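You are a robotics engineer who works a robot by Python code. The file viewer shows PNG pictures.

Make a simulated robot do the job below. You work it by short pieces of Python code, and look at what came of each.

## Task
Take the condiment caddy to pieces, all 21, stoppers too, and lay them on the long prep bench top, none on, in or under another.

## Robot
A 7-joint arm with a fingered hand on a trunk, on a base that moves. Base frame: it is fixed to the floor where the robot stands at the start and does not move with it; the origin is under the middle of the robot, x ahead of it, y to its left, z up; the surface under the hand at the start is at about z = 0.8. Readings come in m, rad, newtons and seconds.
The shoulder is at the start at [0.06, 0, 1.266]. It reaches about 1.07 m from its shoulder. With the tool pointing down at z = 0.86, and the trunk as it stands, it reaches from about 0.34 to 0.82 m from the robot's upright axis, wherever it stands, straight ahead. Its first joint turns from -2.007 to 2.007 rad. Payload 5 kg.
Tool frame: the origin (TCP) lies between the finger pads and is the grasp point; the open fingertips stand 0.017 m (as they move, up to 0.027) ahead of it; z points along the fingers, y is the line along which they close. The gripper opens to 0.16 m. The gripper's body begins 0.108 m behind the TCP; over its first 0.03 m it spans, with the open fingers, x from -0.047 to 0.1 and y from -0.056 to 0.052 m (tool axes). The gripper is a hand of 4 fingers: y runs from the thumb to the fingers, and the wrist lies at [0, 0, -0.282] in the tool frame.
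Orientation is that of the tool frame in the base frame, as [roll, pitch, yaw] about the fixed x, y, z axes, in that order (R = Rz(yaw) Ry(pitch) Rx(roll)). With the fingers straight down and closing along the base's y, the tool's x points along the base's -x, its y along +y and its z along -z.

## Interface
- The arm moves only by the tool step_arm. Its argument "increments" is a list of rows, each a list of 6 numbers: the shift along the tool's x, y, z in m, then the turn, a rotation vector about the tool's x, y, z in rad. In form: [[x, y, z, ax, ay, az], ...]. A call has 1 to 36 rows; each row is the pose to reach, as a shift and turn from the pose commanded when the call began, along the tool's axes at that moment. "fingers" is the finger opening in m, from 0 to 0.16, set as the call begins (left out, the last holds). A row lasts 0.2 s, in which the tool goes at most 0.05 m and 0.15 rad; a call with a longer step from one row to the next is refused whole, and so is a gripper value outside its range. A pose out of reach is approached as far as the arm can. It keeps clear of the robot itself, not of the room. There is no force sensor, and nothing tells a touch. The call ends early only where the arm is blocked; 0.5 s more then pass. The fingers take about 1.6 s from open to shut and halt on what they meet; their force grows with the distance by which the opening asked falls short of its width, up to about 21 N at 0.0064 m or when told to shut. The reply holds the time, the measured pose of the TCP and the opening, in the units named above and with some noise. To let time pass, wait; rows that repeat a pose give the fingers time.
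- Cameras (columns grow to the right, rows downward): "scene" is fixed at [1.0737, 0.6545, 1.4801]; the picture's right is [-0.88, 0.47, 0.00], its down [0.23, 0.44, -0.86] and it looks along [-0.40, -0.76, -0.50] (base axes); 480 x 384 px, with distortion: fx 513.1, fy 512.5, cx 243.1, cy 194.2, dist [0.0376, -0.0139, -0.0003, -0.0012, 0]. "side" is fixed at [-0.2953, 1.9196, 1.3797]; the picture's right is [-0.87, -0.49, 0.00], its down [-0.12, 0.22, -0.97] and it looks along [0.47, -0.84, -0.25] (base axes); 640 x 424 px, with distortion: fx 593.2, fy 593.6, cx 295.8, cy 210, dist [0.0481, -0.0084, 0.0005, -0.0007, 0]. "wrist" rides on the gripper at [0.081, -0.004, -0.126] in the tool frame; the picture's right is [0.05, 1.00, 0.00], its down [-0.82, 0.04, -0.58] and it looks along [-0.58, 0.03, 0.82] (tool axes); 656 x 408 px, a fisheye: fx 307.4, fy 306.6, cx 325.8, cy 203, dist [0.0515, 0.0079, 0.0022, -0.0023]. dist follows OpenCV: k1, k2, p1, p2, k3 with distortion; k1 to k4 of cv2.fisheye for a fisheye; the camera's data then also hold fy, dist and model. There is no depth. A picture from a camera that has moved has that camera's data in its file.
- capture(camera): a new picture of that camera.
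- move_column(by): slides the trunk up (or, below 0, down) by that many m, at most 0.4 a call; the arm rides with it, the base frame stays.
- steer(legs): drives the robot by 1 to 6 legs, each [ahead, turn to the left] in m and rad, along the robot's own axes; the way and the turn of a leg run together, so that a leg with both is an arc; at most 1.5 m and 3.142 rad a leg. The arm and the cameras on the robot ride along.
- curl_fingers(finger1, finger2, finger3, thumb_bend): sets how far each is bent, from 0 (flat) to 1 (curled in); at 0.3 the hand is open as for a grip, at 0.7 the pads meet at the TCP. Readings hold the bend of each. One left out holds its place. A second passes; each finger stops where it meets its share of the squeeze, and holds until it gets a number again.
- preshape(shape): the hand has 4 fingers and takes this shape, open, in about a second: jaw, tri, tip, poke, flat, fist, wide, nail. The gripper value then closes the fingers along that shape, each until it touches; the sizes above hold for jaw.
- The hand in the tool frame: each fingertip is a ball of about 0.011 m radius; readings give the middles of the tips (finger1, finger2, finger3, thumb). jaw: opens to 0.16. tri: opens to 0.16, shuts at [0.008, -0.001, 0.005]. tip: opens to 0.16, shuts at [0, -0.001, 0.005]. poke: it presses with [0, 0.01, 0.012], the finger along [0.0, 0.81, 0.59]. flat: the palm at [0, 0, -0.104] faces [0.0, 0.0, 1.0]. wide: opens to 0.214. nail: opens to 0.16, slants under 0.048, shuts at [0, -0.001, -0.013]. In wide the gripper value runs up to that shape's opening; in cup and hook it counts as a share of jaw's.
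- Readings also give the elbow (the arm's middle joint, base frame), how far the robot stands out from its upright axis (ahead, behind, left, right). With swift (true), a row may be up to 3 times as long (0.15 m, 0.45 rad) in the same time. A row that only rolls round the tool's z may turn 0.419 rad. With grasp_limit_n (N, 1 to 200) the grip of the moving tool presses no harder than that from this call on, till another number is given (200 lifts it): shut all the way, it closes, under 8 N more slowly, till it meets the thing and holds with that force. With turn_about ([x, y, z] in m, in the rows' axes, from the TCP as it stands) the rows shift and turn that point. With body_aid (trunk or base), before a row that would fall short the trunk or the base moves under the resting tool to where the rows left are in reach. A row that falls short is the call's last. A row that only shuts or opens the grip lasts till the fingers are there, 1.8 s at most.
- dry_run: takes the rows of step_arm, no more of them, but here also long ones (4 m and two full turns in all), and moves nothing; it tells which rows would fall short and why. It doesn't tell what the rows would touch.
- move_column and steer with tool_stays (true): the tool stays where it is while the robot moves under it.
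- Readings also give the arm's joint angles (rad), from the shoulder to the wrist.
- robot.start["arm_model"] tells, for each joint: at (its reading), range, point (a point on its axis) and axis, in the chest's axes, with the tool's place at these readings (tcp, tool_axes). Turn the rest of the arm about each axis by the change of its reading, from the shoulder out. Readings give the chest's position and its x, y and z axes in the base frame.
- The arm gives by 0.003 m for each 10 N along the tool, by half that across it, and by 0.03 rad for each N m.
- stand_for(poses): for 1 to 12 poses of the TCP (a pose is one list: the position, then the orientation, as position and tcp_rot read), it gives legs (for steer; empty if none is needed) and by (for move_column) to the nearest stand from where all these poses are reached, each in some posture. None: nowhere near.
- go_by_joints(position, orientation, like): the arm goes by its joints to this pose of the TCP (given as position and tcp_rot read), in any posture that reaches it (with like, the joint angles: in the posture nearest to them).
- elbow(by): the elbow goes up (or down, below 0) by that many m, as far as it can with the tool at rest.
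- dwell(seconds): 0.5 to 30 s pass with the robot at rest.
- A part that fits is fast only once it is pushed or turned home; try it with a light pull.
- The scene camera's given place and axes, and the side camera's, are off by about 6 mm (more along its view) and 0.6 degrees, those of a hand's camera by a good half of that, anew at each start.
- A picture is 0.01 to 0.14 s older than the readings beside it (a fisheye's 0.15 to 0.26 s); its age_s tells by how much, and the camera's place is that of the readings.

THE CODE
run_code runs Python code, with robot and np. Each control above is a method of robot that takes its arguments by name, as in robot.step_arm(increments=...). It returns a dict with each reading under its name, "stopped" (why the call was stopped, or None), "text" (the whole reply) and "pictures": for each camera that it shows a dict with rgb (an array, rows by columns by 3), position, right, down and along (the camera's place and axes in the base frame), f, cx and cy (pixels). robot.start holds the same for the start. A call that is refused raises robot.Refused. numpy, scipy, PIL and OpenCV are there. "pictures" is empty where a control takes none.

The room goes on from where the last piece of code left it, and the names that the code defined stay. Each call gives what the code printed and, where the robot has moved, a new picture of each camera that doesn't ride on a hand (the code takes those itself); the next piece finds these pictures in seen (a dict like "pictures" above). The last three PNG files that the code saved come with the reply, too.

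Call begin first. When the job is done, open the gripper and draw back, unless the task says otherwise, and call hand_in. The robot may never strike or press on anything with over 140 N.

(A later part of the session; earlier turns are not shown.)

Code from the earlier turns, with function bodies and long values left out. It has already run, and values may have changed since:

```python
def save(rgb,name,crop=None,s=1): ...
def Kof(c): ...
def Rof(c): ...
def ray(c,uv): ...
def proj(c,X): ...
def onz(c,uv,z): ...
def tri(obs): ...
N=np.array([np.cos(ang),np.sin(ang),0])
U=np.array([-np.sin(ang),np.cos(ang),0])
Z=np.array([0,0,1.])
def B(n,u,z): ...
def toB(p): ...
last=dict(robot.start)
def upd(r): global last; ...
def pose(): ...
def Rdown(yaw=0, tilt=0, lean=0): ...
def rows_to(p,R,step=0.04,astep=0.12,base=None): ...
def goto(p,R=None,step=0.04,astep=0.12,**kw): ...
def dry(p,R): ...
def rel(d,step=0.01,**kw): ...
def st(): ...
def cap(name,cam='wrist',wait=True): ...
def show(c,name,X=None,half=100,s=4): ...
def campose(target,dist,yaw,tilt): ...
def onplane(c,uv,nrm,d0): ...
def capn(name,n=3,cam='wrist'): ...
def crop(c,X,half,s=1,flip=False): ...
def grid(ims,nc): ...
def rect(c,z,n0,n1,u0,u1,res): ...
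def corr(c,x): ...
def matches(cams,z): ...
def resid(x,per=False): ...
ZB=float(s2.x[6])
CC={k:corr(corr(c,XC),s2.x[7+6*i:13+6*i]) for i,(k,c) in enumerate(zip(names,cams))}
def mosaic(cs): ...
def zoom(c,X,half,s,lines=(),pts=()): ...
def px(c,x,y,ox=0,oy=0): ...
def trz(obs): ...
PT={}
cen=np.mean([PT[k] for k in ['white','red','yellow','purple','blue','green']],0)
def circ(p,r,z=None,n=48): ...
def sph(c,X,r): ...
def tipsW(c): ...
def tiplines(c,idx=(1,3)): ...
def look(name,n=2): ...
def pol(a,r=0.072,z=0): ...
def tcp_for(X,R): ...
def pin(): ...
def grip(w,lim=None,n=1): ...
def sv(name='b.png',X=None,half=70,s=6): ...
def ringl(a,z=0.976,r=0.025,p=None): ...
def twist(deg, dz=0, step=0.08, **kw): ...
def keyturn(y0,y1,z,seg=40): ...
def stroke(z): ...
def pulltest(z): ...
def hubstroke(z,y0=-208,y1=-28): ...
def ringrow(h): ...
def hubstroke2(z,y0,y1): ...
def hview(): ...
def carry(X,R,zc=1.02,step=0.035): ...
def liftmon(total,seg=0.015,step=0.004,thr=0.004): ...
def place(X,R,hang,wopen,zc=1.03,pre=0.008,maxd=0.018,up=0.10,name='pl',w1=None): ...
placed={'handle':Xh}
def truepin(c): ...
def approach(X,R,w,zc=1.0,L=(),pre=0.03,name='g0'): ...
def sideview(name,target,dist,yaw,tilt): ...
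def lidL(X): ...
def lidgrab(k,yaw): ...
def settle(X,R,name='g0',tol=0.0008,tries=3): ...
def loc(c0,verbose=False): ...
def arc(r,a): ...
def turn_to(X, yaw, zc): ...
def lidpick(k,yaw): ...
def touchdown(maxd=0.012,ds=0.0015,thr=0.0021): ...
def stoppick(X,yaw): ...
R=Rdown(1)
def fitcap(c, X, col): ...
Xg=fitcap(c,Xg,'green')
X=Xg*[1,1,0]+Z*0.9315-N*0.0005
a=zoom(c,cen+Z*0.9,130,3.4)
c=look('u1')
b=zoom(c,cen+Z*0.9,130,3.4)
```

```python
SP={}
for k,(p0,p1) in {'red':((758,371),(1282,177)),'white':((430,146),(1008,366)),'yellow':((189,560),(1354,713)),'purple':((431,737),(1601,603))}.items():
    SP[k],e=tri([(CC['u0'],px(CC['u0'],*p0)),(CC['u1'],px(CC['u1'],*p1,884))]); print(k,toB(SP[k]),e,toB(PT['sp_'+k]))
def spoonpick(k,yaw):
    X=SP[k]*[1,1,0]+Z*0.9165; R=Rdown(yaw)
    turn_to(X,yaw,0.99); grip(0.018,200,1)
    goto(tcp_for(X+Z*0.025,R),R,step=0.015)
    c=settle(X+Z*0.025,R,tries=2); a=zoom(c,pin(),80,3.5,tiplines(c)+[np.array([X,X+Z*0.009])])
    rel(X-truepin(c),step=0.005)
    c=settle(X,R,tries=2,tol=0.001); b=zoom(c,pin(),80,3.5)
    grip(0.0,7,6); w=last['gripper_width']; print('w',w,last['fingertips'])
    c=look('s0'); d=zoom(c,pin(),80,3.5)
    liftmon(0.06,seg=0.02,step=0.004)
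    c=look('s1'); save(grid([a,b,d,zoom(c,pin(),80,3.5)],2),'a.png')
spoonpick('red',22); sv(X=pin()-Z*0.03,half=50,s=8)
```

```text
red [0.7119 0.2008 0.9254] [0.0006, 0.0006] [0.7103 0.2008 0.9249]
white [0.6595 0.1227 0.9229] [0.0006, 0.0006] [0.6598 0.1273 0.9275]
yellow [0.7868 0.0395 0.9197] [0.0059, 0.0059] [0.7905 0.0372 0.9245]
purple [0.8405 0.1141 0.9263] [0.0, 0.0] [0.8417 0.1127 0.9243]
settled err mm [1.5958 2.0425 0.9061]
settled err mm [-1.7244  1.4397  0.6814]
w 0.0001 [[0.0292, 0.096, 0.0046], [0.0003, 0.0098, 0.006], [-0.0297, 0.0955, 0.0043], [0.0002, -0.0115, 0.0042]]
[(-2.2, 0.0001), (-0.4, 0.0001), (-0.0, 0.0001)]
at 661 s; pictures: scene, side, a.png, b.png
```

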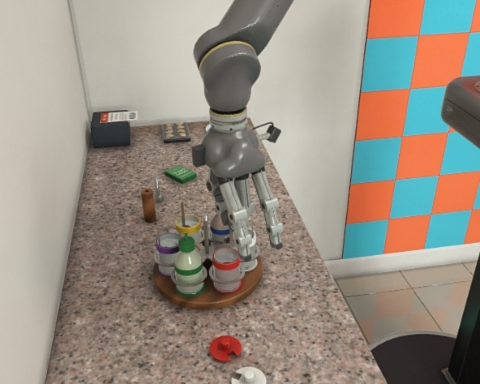

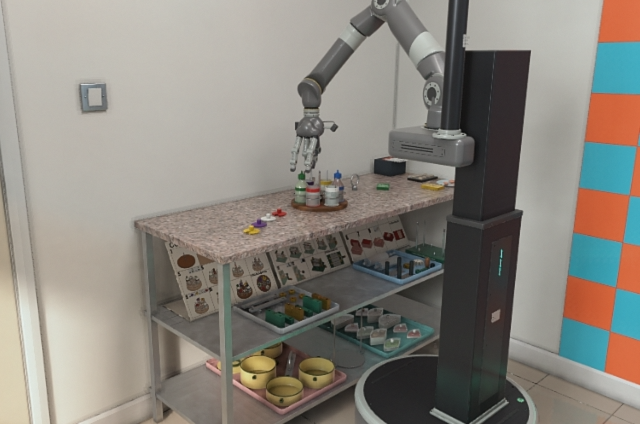

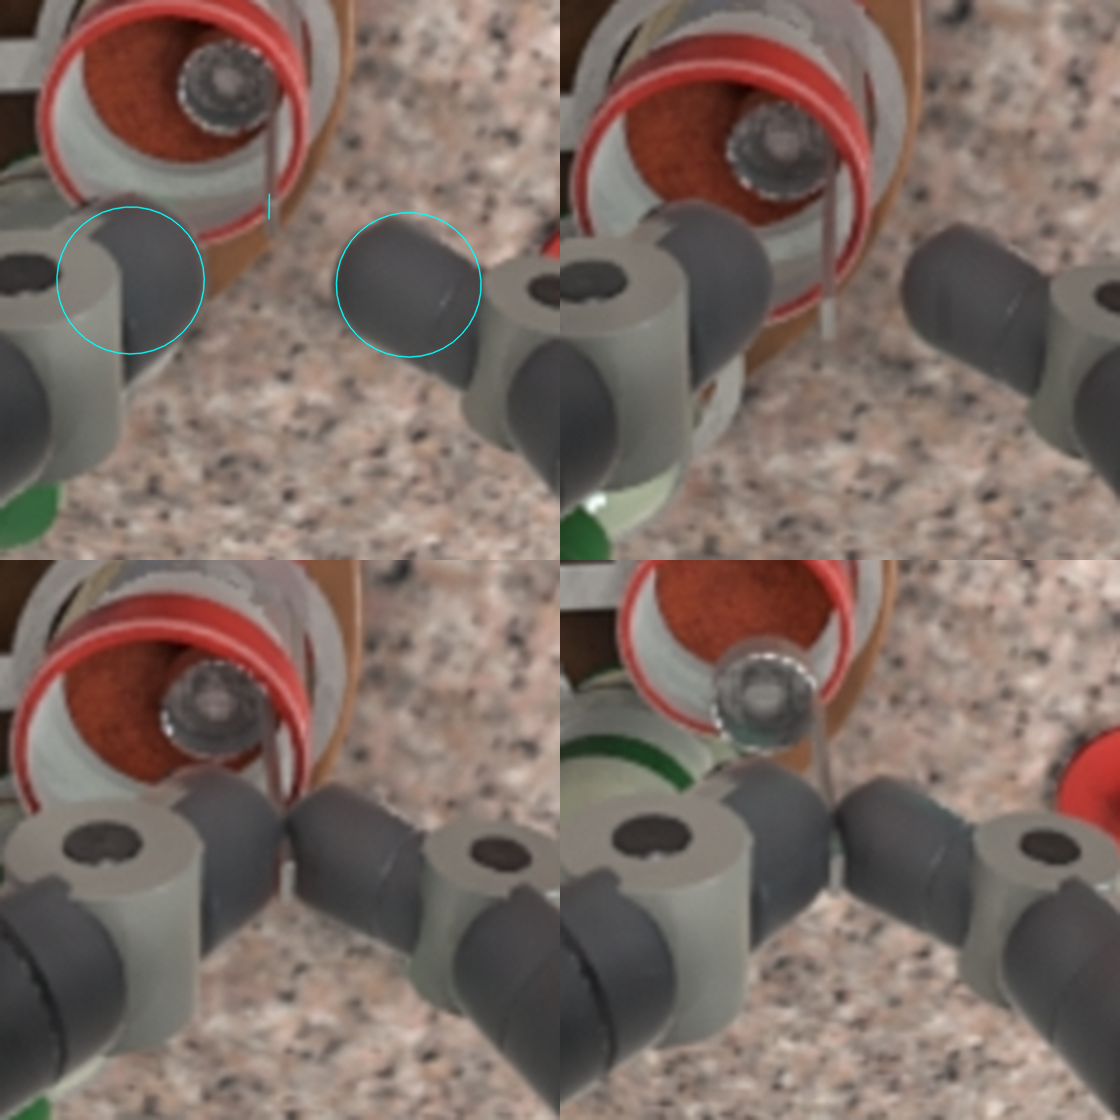

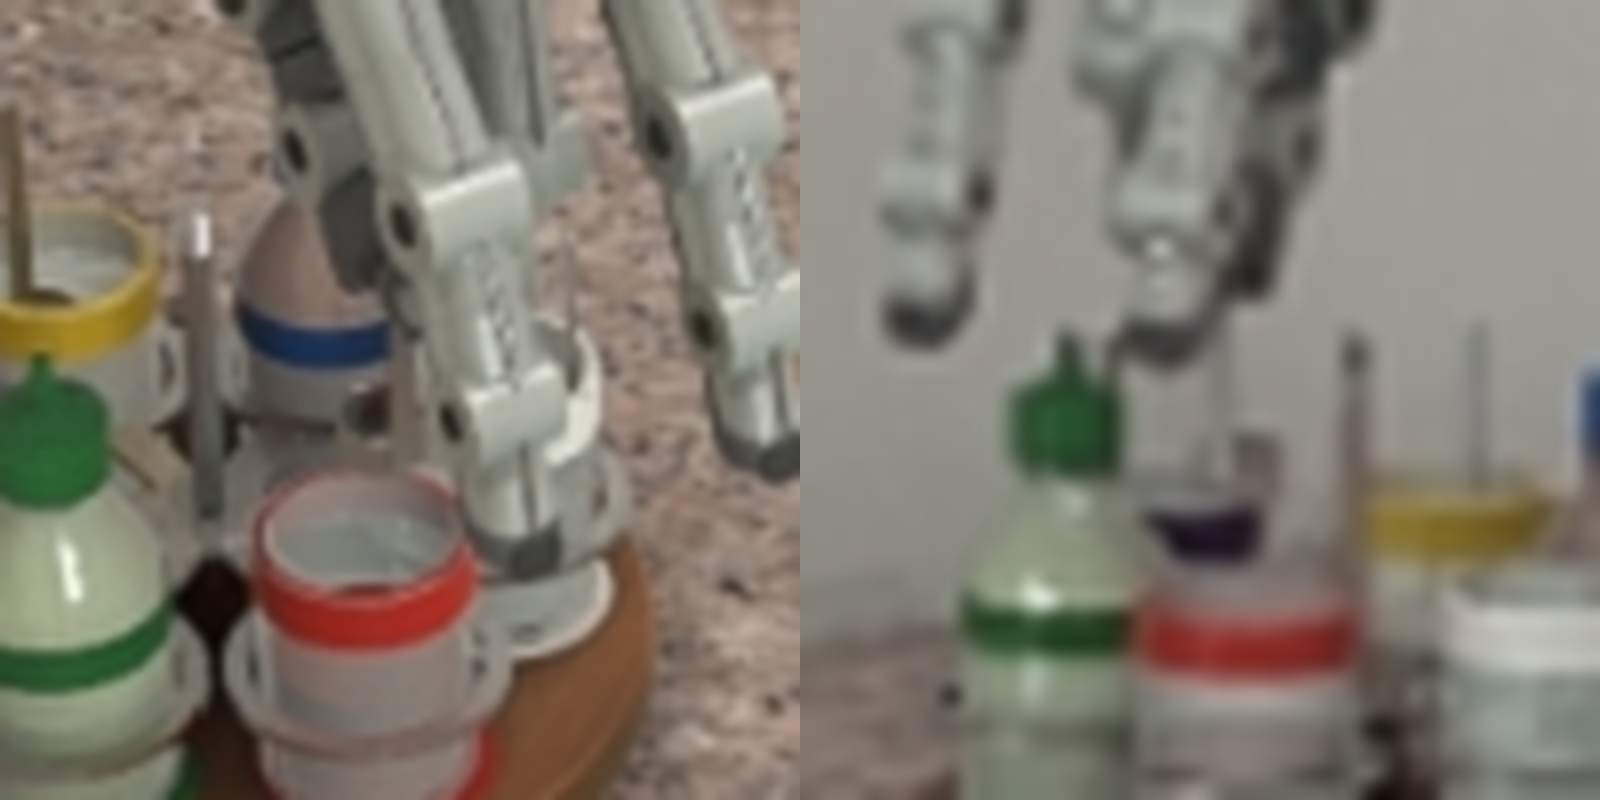

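```python
c=CC['s1']; p,Rr=c['pose']; X=onplane(c,[px(c,765-560,700-560)],Rr[:,0],Rr[:,0]@p)[0]; print('bowl rim in tool',Rr.T@(X-p))
def spoonlay(n,u,ell=0.058,t0=40):
    turn_to(B(n+0.03,u,0),0,1.02)
    R=Rdown(0,t0); s=np.sin(np.deg2rad(t0)); h0=ell*np.cos(np.deg2rad(t0))+0.010*s
    nb=n+ell*0.99   # where the bowl rests
    goto(tcp_for(B(nb-ell*s,u,0.95),R),R)
    goto(tcp_for(B(nb-ell*s,u,ZB+h0+0.004),R),R,step=0.015)
    c=look('l0'); a=zoom(c,pin(),110,2.5)
    for f in (0.25,0.5,0.75,1.0):
        h=h0+(0.0165-h0)*f; ph=np.arccos(np.clip((h-0.009)/ell,0,1)) if f>0 else 0
        R=Rdown(0,t0*(1-f)); goto(tcp_for(B(nb-ell*max(np.sin(ph),s),u,ZB+h),R),R,step=0.004,astep=0.05)
    c=look('l1'); b=zoom(c,pin(),110,2.5); print('pinch height',truepin(c)[2]-ZB)
    return a,b
a,b=spoonlay(0.56,0.22); save(np.hstack([a,b]),'a.png'); sv(X=pin()+Z*0.02,half=50,s=8)
```

```text
bowl rim in tool [-0.    -0.013  0.053]
  miss [ 0.0001  0.0021 -0.0027] 0.005
  miss [-0.0072 -0.0021 -0.0233] 0.239
  miss [-0.0071 -0.0002 -0.1099] 0.231
pinch height 0.018571016326803025
at 677 s; pictures: scene, side, a.png, b.png
```

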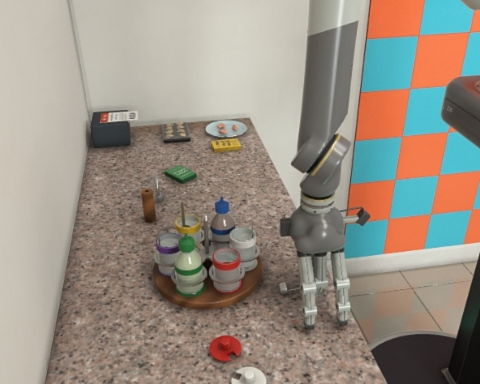

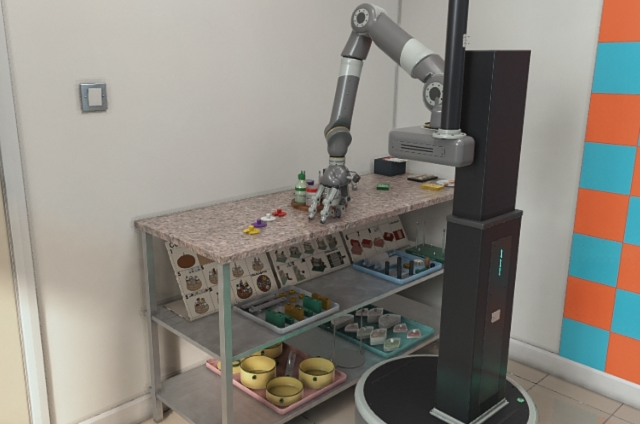

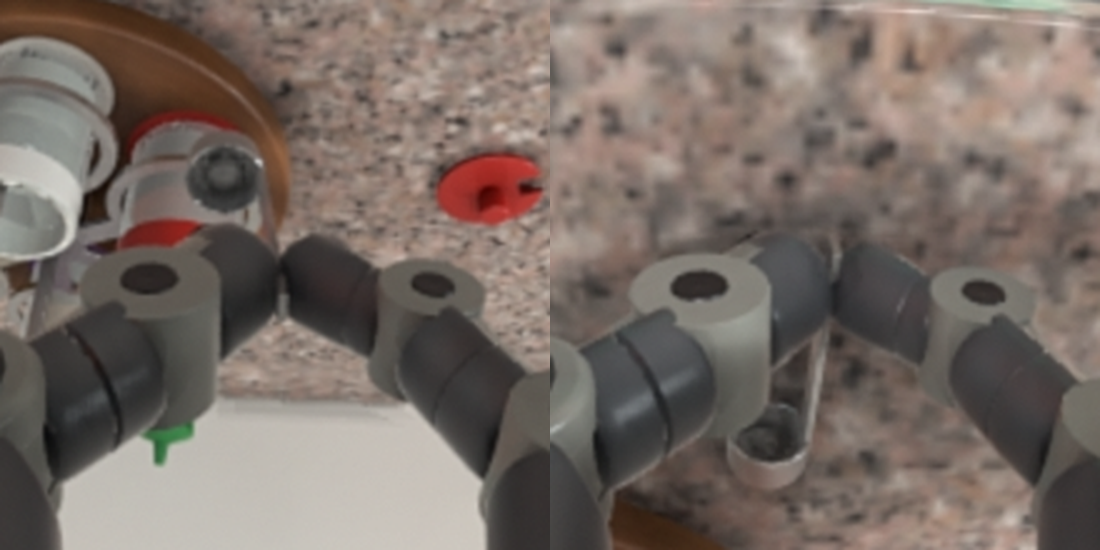

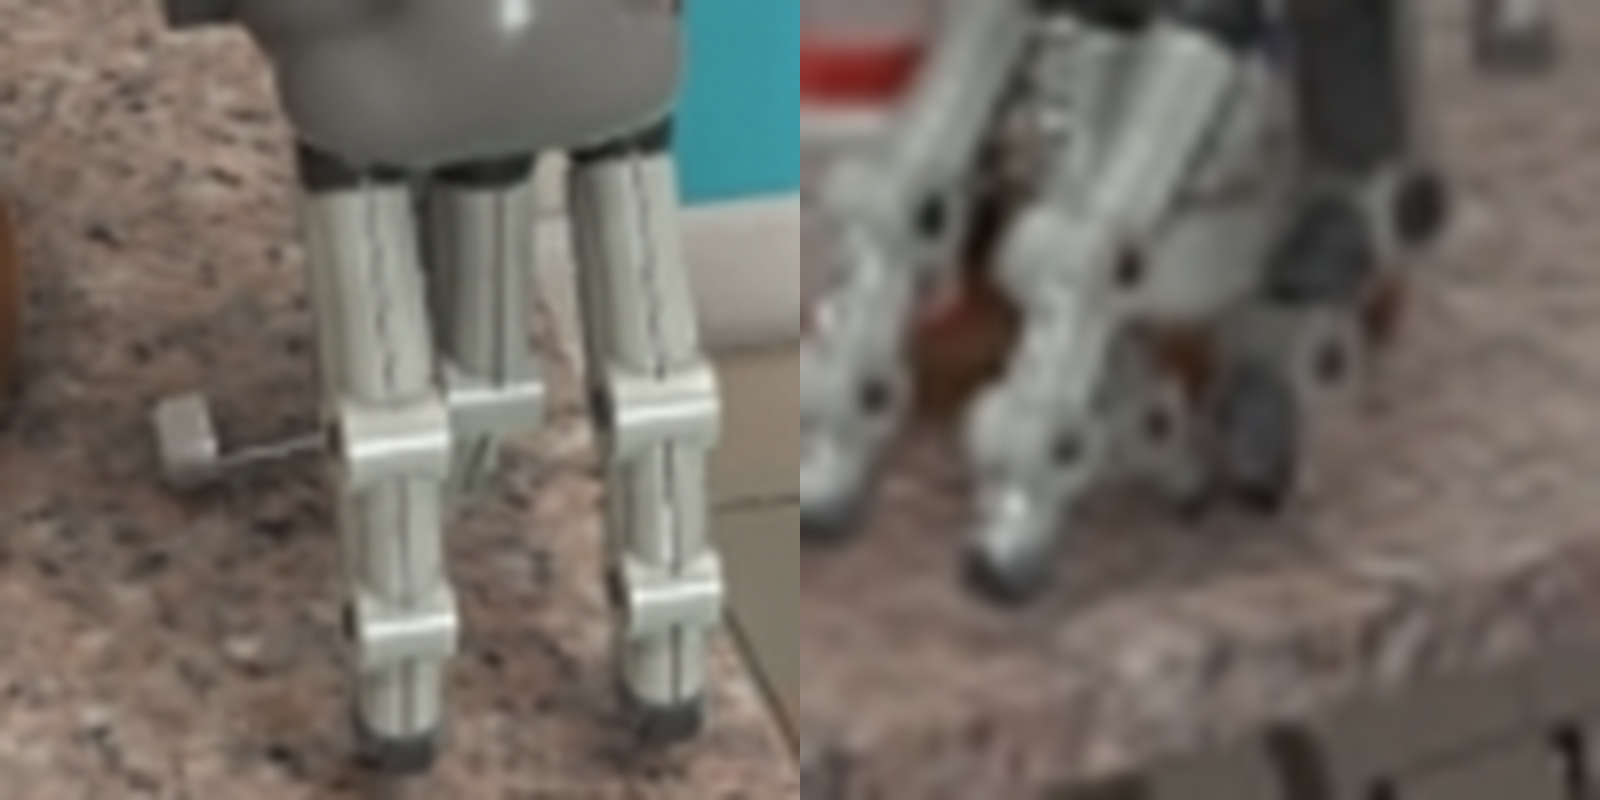

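```python
def spoonfree(n,u):
    rel(-Z*0.0025); grip(0.008,200,2); grip(0.03,200,2); rel(Z*0.015,step=0.005); rel(Z*0.07,step=0.025)
    c=look('l2'); return zoom(c,B(n+0.03,u,ZB),110,2.5)
save(spoonfree(0.56,0.22),'b.png')
for t in (30,35):
    Rr=Rdown(0,t); print(t,dry(tcp_for(B(0.585,0.29,0.93),Rr),Rr)[:150])
spoonpick('purple',-94)
```

```text
30 every row is in reach
fingertips at the last pose, as now bent (base frame): [[0.65, 0.223, 0.933], [0.654, 0.118, 0.93], [0.699, 0.208, 0.963], [0.63
35 every row is in reach
fingertips at the last pose, as now bent (base frame): [[0.65, 0.223, 0.93], [0.654, 0.117, 0.93], [0.697, 0.209, 0.964], [0.636
settled err mm [-0.636   0.7357  2.4987]
settled err mm [ 0.0731 -0.2783  0.9031]
w 0.0 [[0.0302, 0.0978, 0.0023], [-0.001, 0.0078, 0.0056], [-0.0298, 0.0995, 0.0032], [0.0002, -0.0131, 0.0031]]
[(-0.7, 0.0), (-0.5, 0.0), (-1.8, 0.0)]
at 703 s; pictures: scene, side, b.png, a.png
```

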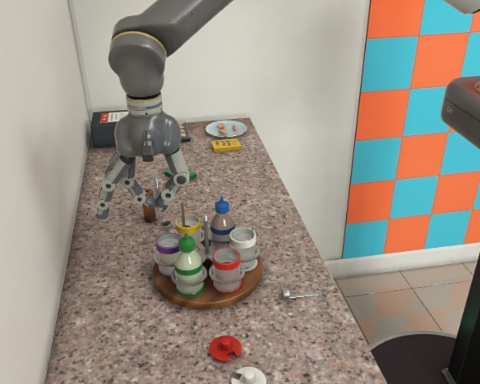

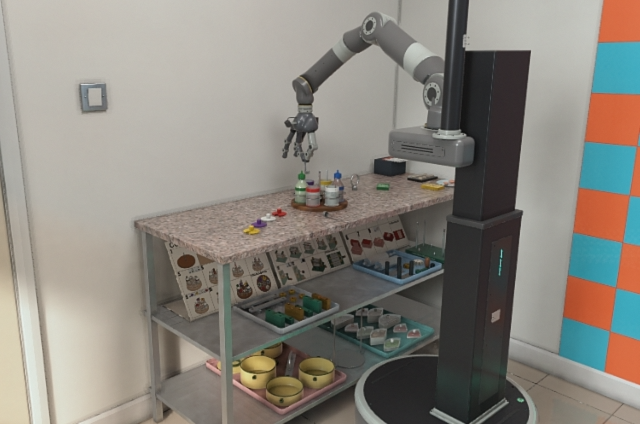

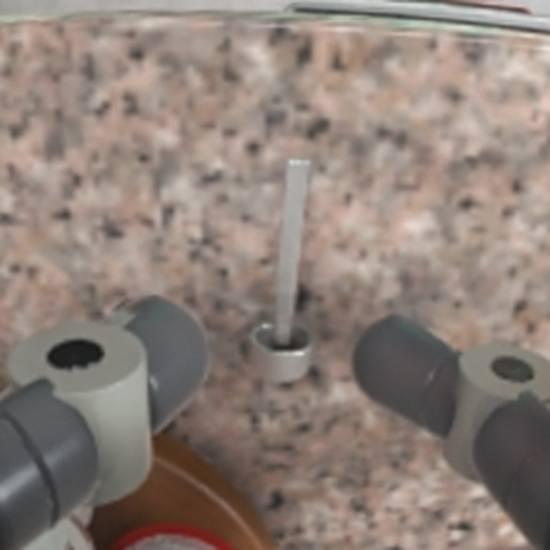

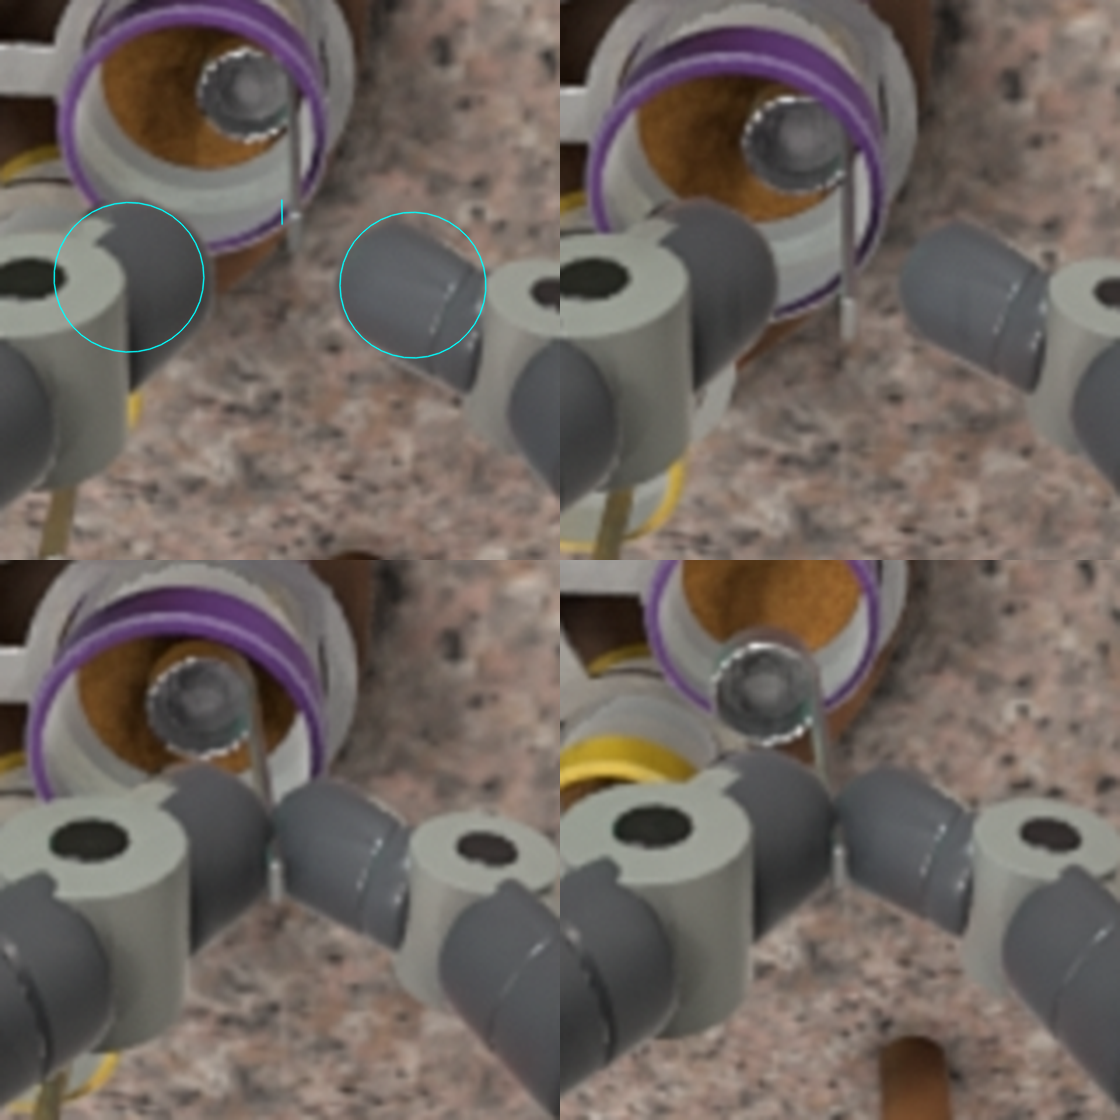

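```python
def spoonlay(n,u,ell=0.058,t0=30):
    turn_to(B(n+0.03,u,0),0,1.02)
    R=Rdown(0,t0); s=np.sin(np.deg2rad(t0)); h0=ell*np.cos(np.deg2rad(t0))+0.010*s
    nb=n+ell*0.99
    goto(tcp_for(B(nb-ell*s,u,0.92),Rdown(0)),Rdown(0))
    goto(tcp_for(B(nb-ell*s,u,0.89),R),R,astep=0.1)
    goto(tcp_for(B(nb-ell*s,u,ZB+h0+0.002),R),R,step=0.01)
    for f in (0.12,0.3,0.5,0.75,1.0):
        h=h0+(0.0165-h0)*f; ph=np.arccos(np.clip((h-0.007)/ell,0,1))
        R=Rdown(0,t0*(1-f)); goto(tcp_for(B(nb-ell*max(np.sin(ph),s),u,ZB+h),R),R,step=0.004,astep=0.05)
    c=look('l1'); b=zoom(c,pin(),110,2.5); print('pinch height',truepin(c)[2]-ZB)
    return b
placed['spoon1']=B(0.585,0.22,0)
b=spoonlay(0.56,0.29); d=spoonfree(0.56,0.29); save(np.hstack([b,d]),'b.png'); placed['spoon2']=B(0.585,0.29,0)
SP['yellow']=PT['sp_yellow']
spoonpick('yellow',-154)
```

```text
pinch height 0.018120442392806635
settled err mm [ 0.7764  2.0447 -1.0184]
settled err mm [-0.944  -1.0475 -0.392 ]
w 0.0001 [[0.0305, 0.0983, 0.0027], [-0.0002, 0.0089, 0.0064], [-0.0307, 0.0952, 0.0042], [0.0002, -0.0121, 0.0044]]
[(-0.6, 0.0001), (-1.0, 0.0001), (-1.1, 0.0001)]
at 745 s; pictures: scene, side, b.png, a.png
```

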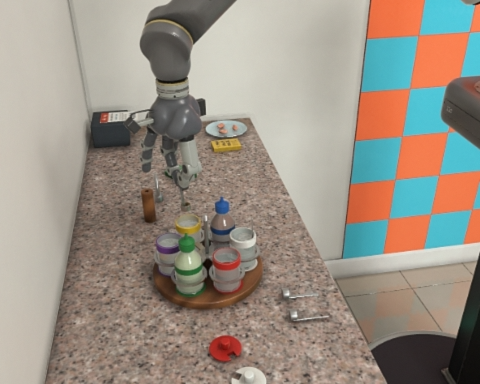

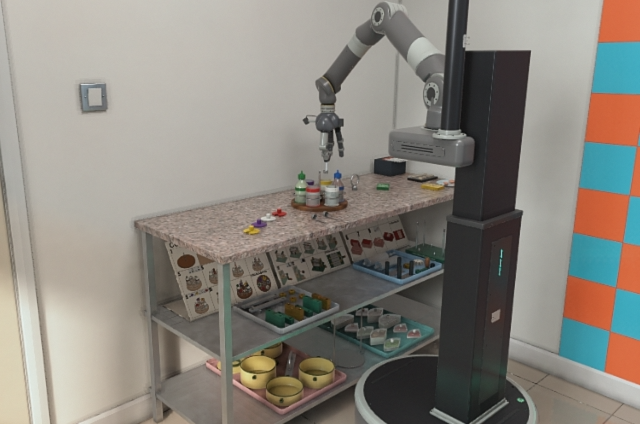

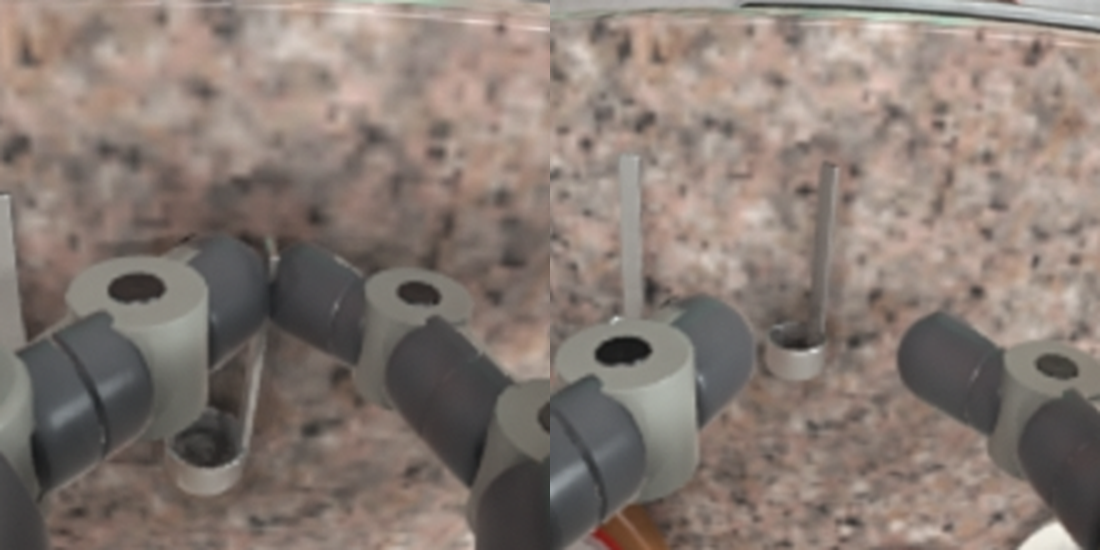

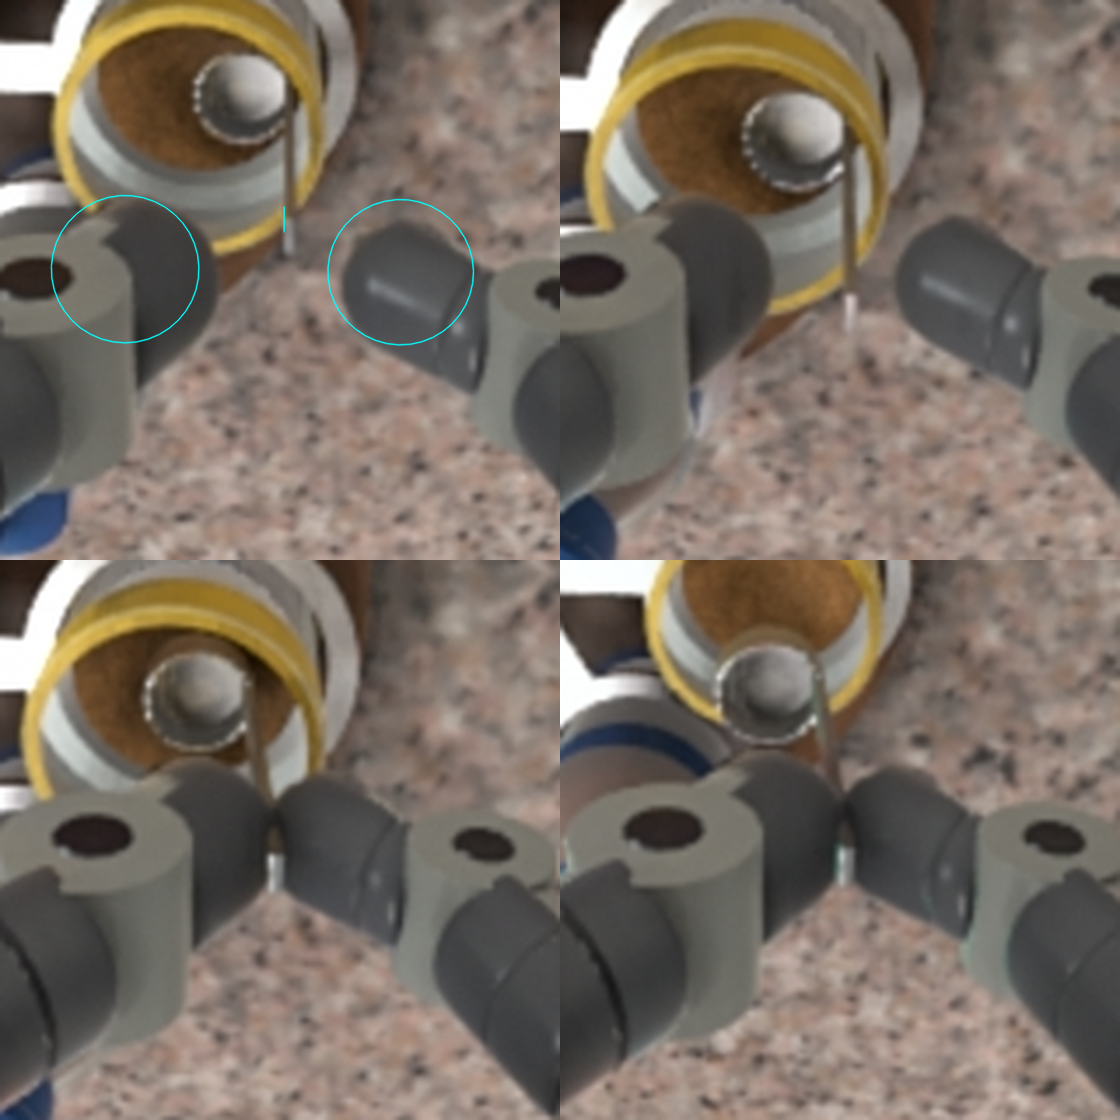

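```python
b=spoonlay(0.56,0.36); d=spoonfree(0.56,0.36); save(np.hstack([b,d]),'b.png'); placed['spoon3']=B(0.585,0.36,0)
SP['white']=B(0.6595,0.1245,0.925)
upd(robot.elbow(by=0.05)); st()
spoonpick('white',-258); st()
```

```text
pinch height 0.018612624385191734
t 768.1 B [0.5584 0.3604 0.9049] w 0.0294 bend [0.02, 0.62, 0.01, 0.63] q [-0.798, 0.707, -0.335, 2.124, -2.438, -0.461, 1.676]
  miss [ 0.0003 -0.002  -0.0025] 0.005
settled err mm [-1.0208 -2.6634  2.4016]
settled err mm [-1.1921  0.8829  0.5319]
w 0.0002 [[0.0308, 0.103, 0.0004], [-0.0004, 0.009, 0.0061], [-0.0298, 0.0999, 0.0026], [-0.0006, -0.0127, 0.0029]]
[(0.2, 0.0002), (0.4, 0.0002), (0.8, 0.0002)]
t 788.0 B [0.6572 0.1258 0.9797] w 0.0002 bend [0.18, 0.71, 0.22, 0.7] q [-0.333, 0.616, -0.454, 2.004, -2.498, -0.721, -0.456]
at 788 s; pictures: scene, side, b.png, a.png
```

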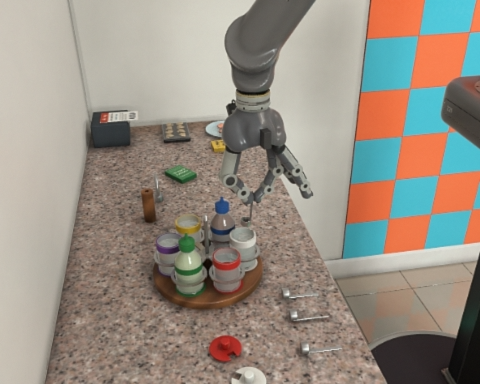

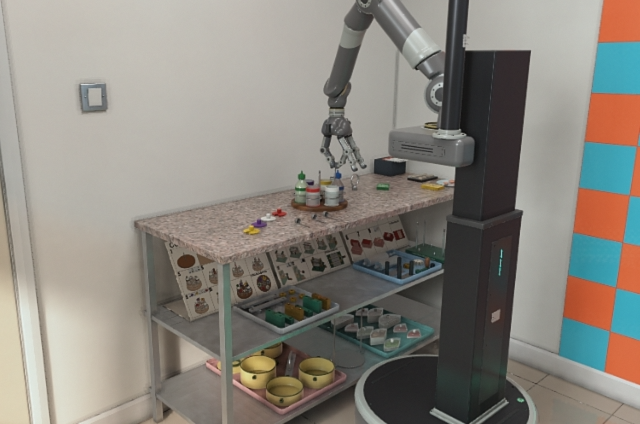

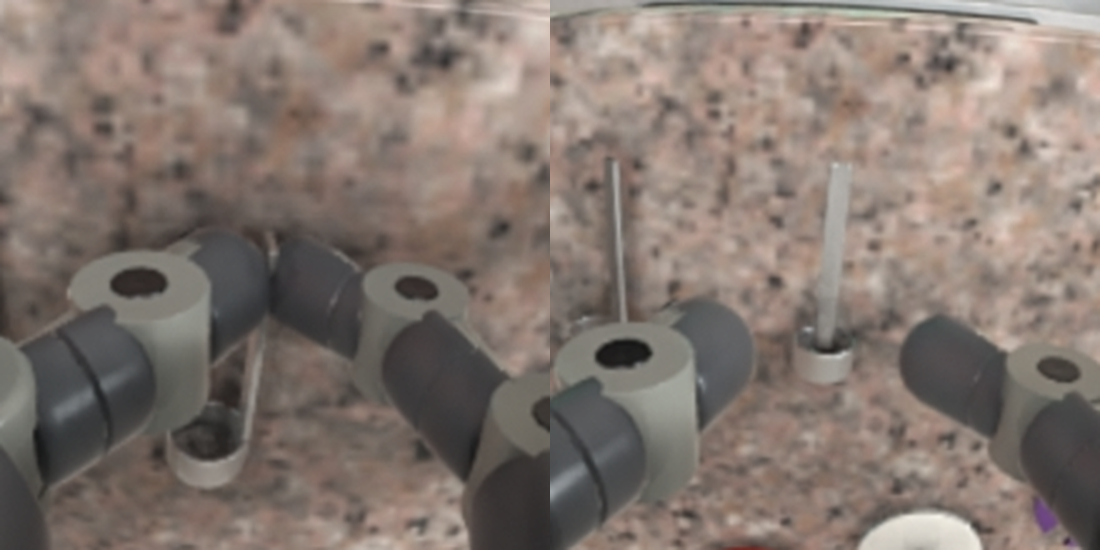

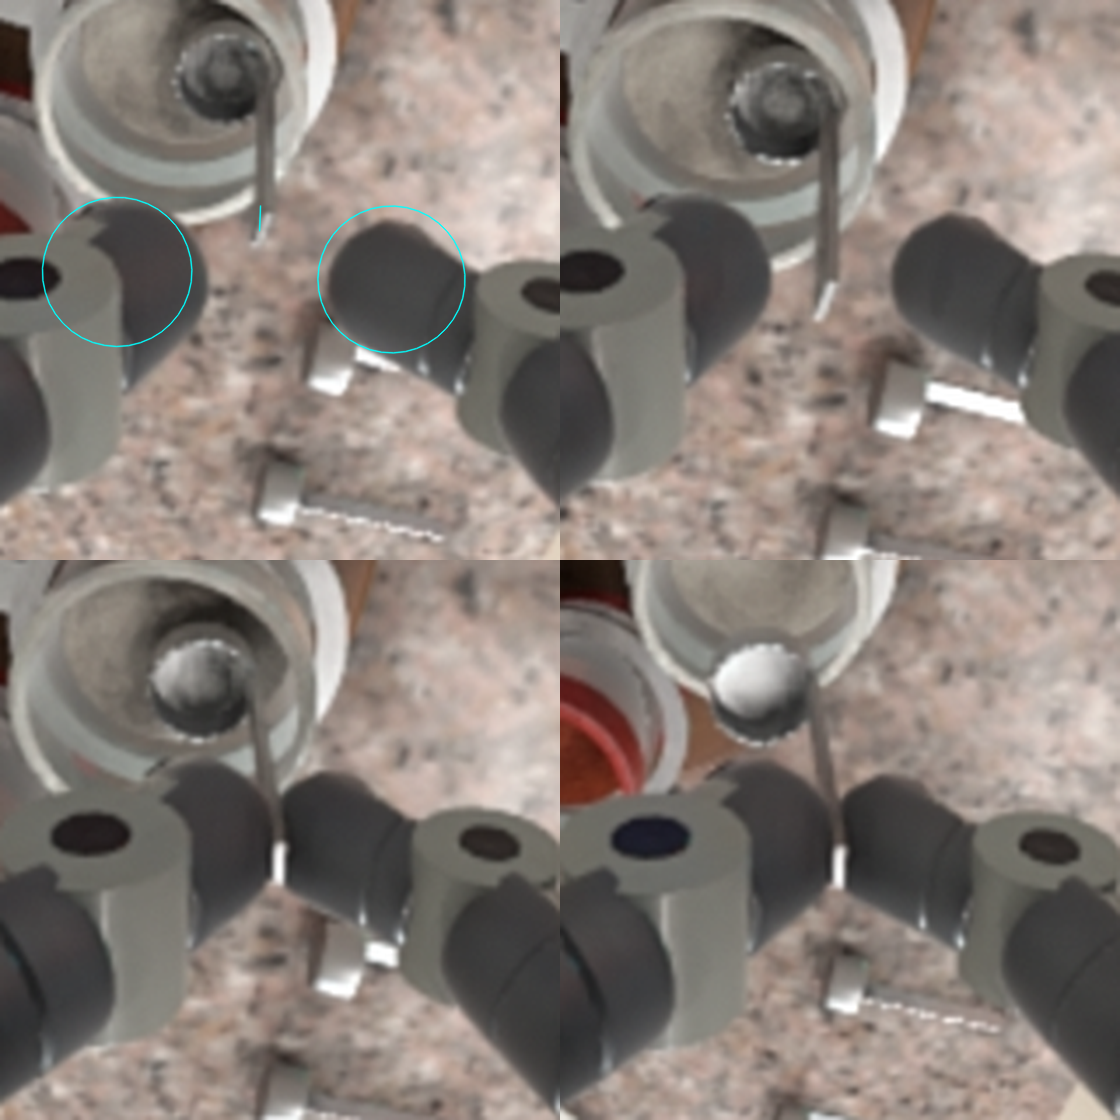

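```python
def curyaw():
    Rr=pose()[1]; return np.rad2deg(np.arctan2(Rr[:,1]@U,Rr[:,1]@N))-90
def azim(p): b=toB(p); return np.rad2deg(np.arctan2(b[1]-0.15,b[0]-0.11))
def turn_to(X,yaw,zc):
    p=pin()
    if p[2]<zc-0.005: Rr=pose()[1]; goto(tcp_for(p*[1,1,0]+Z*zc,Rr),Rr,step=0.025)
    y0=curyaw(); d=(yaw-y0+180)%360-180; q7=np.rad2deg(last['joint angles'][6]); da=azim(X)-azim(p)
    if abs(q7-d+da)>160: d=d-360*np.sign(d)
    n=int(np.ceil(abs(d)/100+1e-9)); p=pin(); Xt=np.array(X)*[1,1,0]+Z*zc
    for i in range(1,n+1):
        R=Rdown(y0+d*i/n); goto(tcp_for(p+(Xt-p)*i/n,R),R,step=0.035,astep=0.11)
b=spoonlay(0.56,0.425); d=spoonfree(0.56,0.425); save(np.hstack([b,d]),'b.png'); placed['spoon4']=B(0.585,0.425,0); st()
```

```text
miss [ 0.0022 -0.0025 -0.0009] 0.007
pinch height 0.019250099021348888
t 809.1 B [0.5609 0.4253 0.9044] w 0.0304 bend [0.01, 0.63, 0.01, 0.62] q [-1.082, 0.81, -0.545, 2.009, -2.182, -0.637, 1.698]
at 809 s; pictures: scene, side, b.png
```

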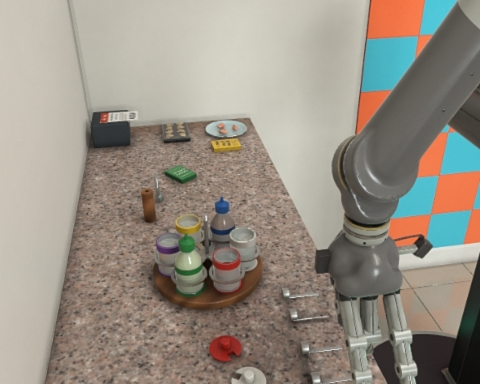

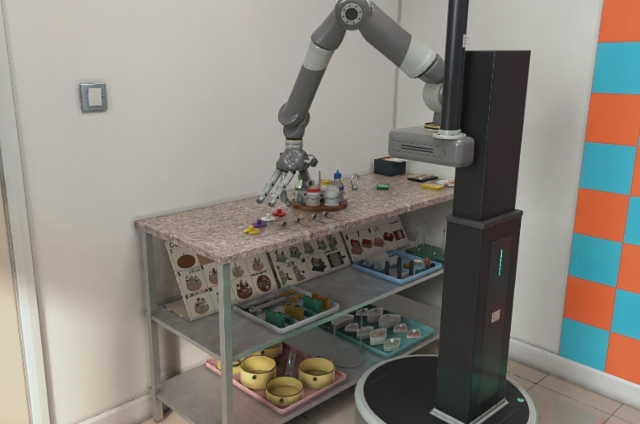

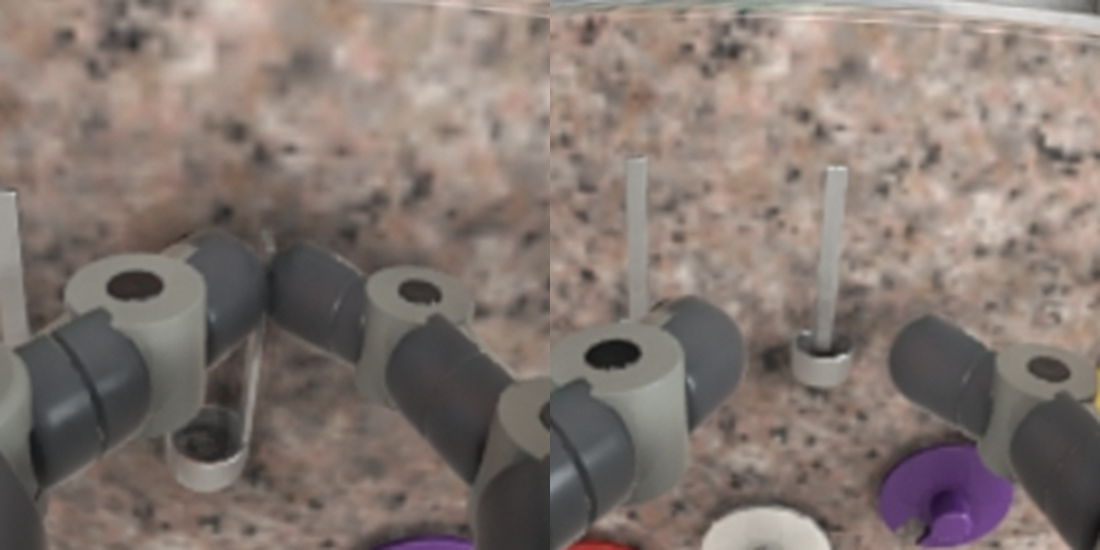

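```python
def dirv(a): a=np.deg2rad(a); return np.cos(a)*N+np.sin(a)*U
R=Rdown(56)
turn_to(Xg,56,0.99); grip(0.018,200,1)
goto(tcp_for(Xg*[1,1,0]+Z*0.975,R),R,step=0.015)
c=look('s1'); Xg=fitcap(c,Xg,'green'); print(toB(Xg))
a=zoom(c,pin()-Z*0.03,90,3.3,[circ(Xg,0.0027,0.9415),circ(Xg,0.0145,0.9255)])
X=Xg*[1,1,0]+Z*0.9405
c=settle(X+Z*0.012,R,tries=2); rel(X-truepin(c),step=0.004)
c=settle(X,R,tries=3,tol=0.0008); b=zoom(c,pin(),90,3.3)
grip(0.0,200,5); print(last['gripper_width'],last['fingertips']); st()
c=look('s0'); save(np.hstack([a,b,zoom(c,pin(),90,3.3)]),'a.png')
```

```text
[0.7917 0.1762 0.941 ]
settled err mm [ 1.0311 -0.3376  1.7314]
settled err mm [ 0.1002 -2.7779 -1.4006]
0.0067 [[0.0297, 0.0947, 0.005], [0.0, 0.0116, 0.0042], [-0.0295, 0.0967, 0.004], [-0.0004, -0.0108, 0.0029]]
t 823.2 B [0.7922 0.1769 0.9447] w 0.0067 bend [0.26, 0.7, 0.26, 0.7] q [-0.365, 0.942, -0.476, 1.494, -2.349, -0.983, 0.543]
at 824 s; pictures: scene, side, a.png
```

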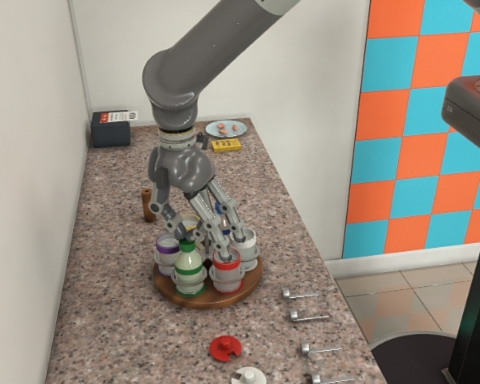

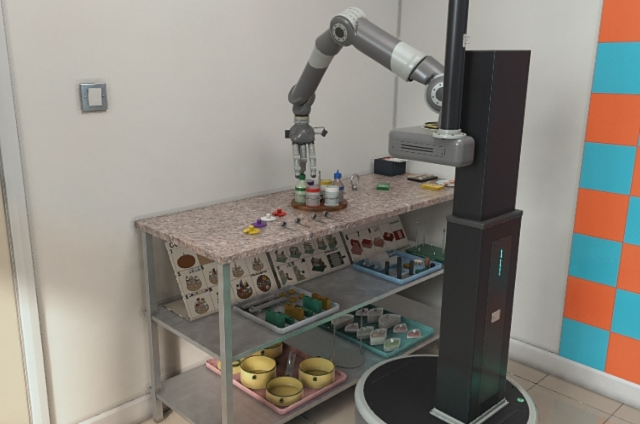

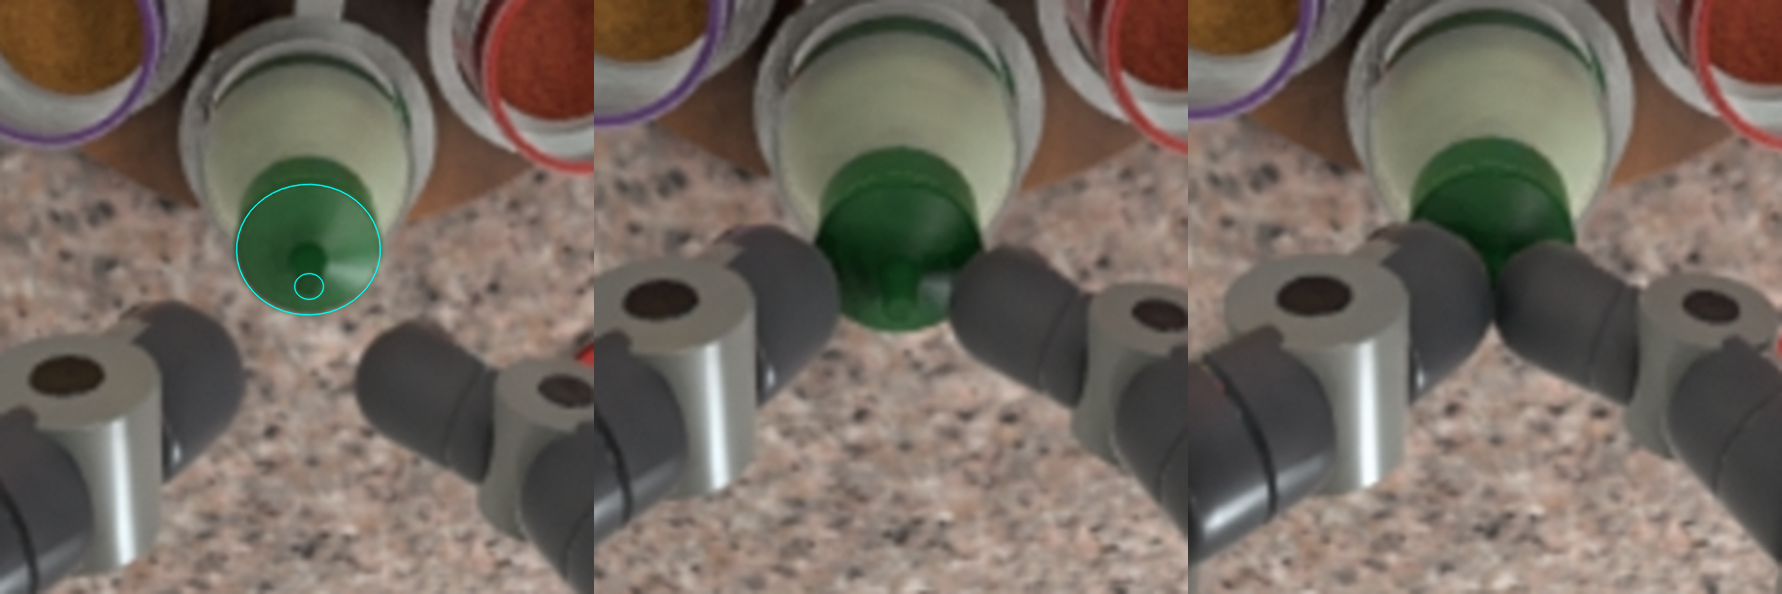

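```python
def view3(name='a.png'):
    c=look('s0'); a=zoom(c,pin()-Z*0.04,125,2.4)
    s_=capn('scene',2,'scene'); d_=capn('side',2,'side')
    save(np.hstack([a,crop(s_,cen+Z*0.88,75,4),crop(d_,cen+Z*0.88,40,7.5)]),name); print('pin',toB(truepin(c)),last['gripper_width'],last['fingertips'][1],last['fingertips'][3])
eo=dirv(56)
rel(Z*0.002); rel(eo*0.022+Z*0.002,step=0.002); view3()
```

```text
pin [0.8046 0.1934 0.9443] 0.0049 [0.0002, 0.0117, 0.0047] [0.0002, -0.011, 0.0034]
at 828 s; pictures: scene, side, a.png
```

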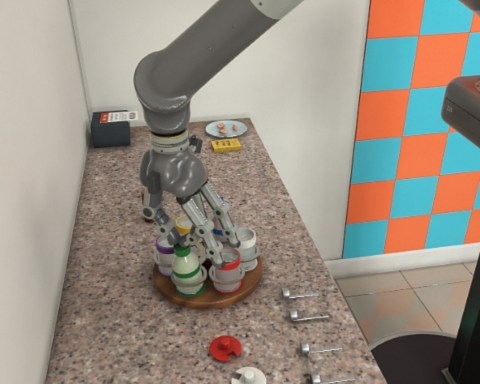

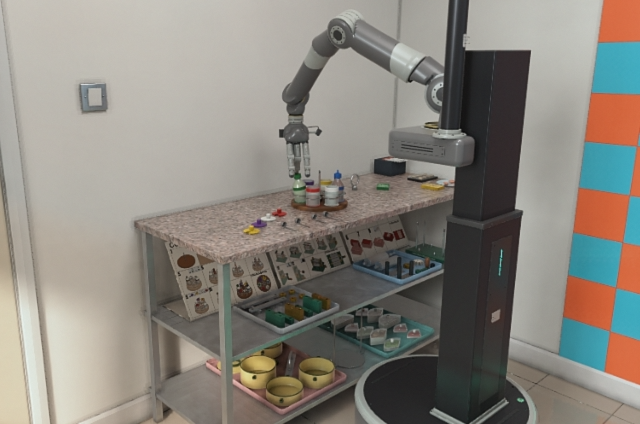

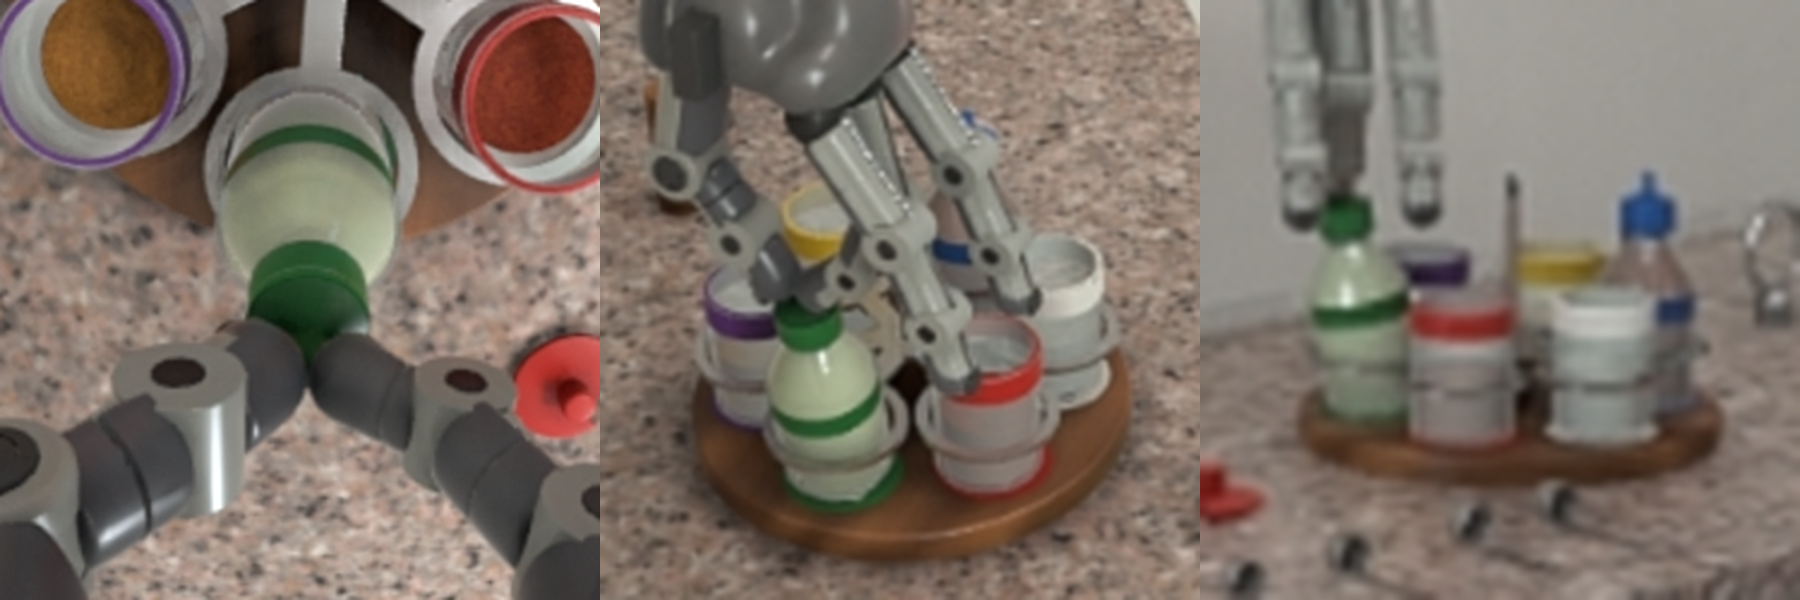

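```python
rel(eo*0.012+Z*0.000,step=0.002); view3('a.png')
rel(eo*0.008+Z*0.001,step=0.002); view3('b.png')
```

```text
pin [0.8104 0.2014 0.9432] 0.0041 [0.0002, 0.0117, 0.0047] [0.0001, -0.0104, 0.0039]
pin [0.8163 0.2083 0.9485] 0.001 [-0.0004, 0.0075, 0.0029] [0.0, -0.0065, 0.0023]
at 832 s; pictures: scene, side, a.png, b.png
```

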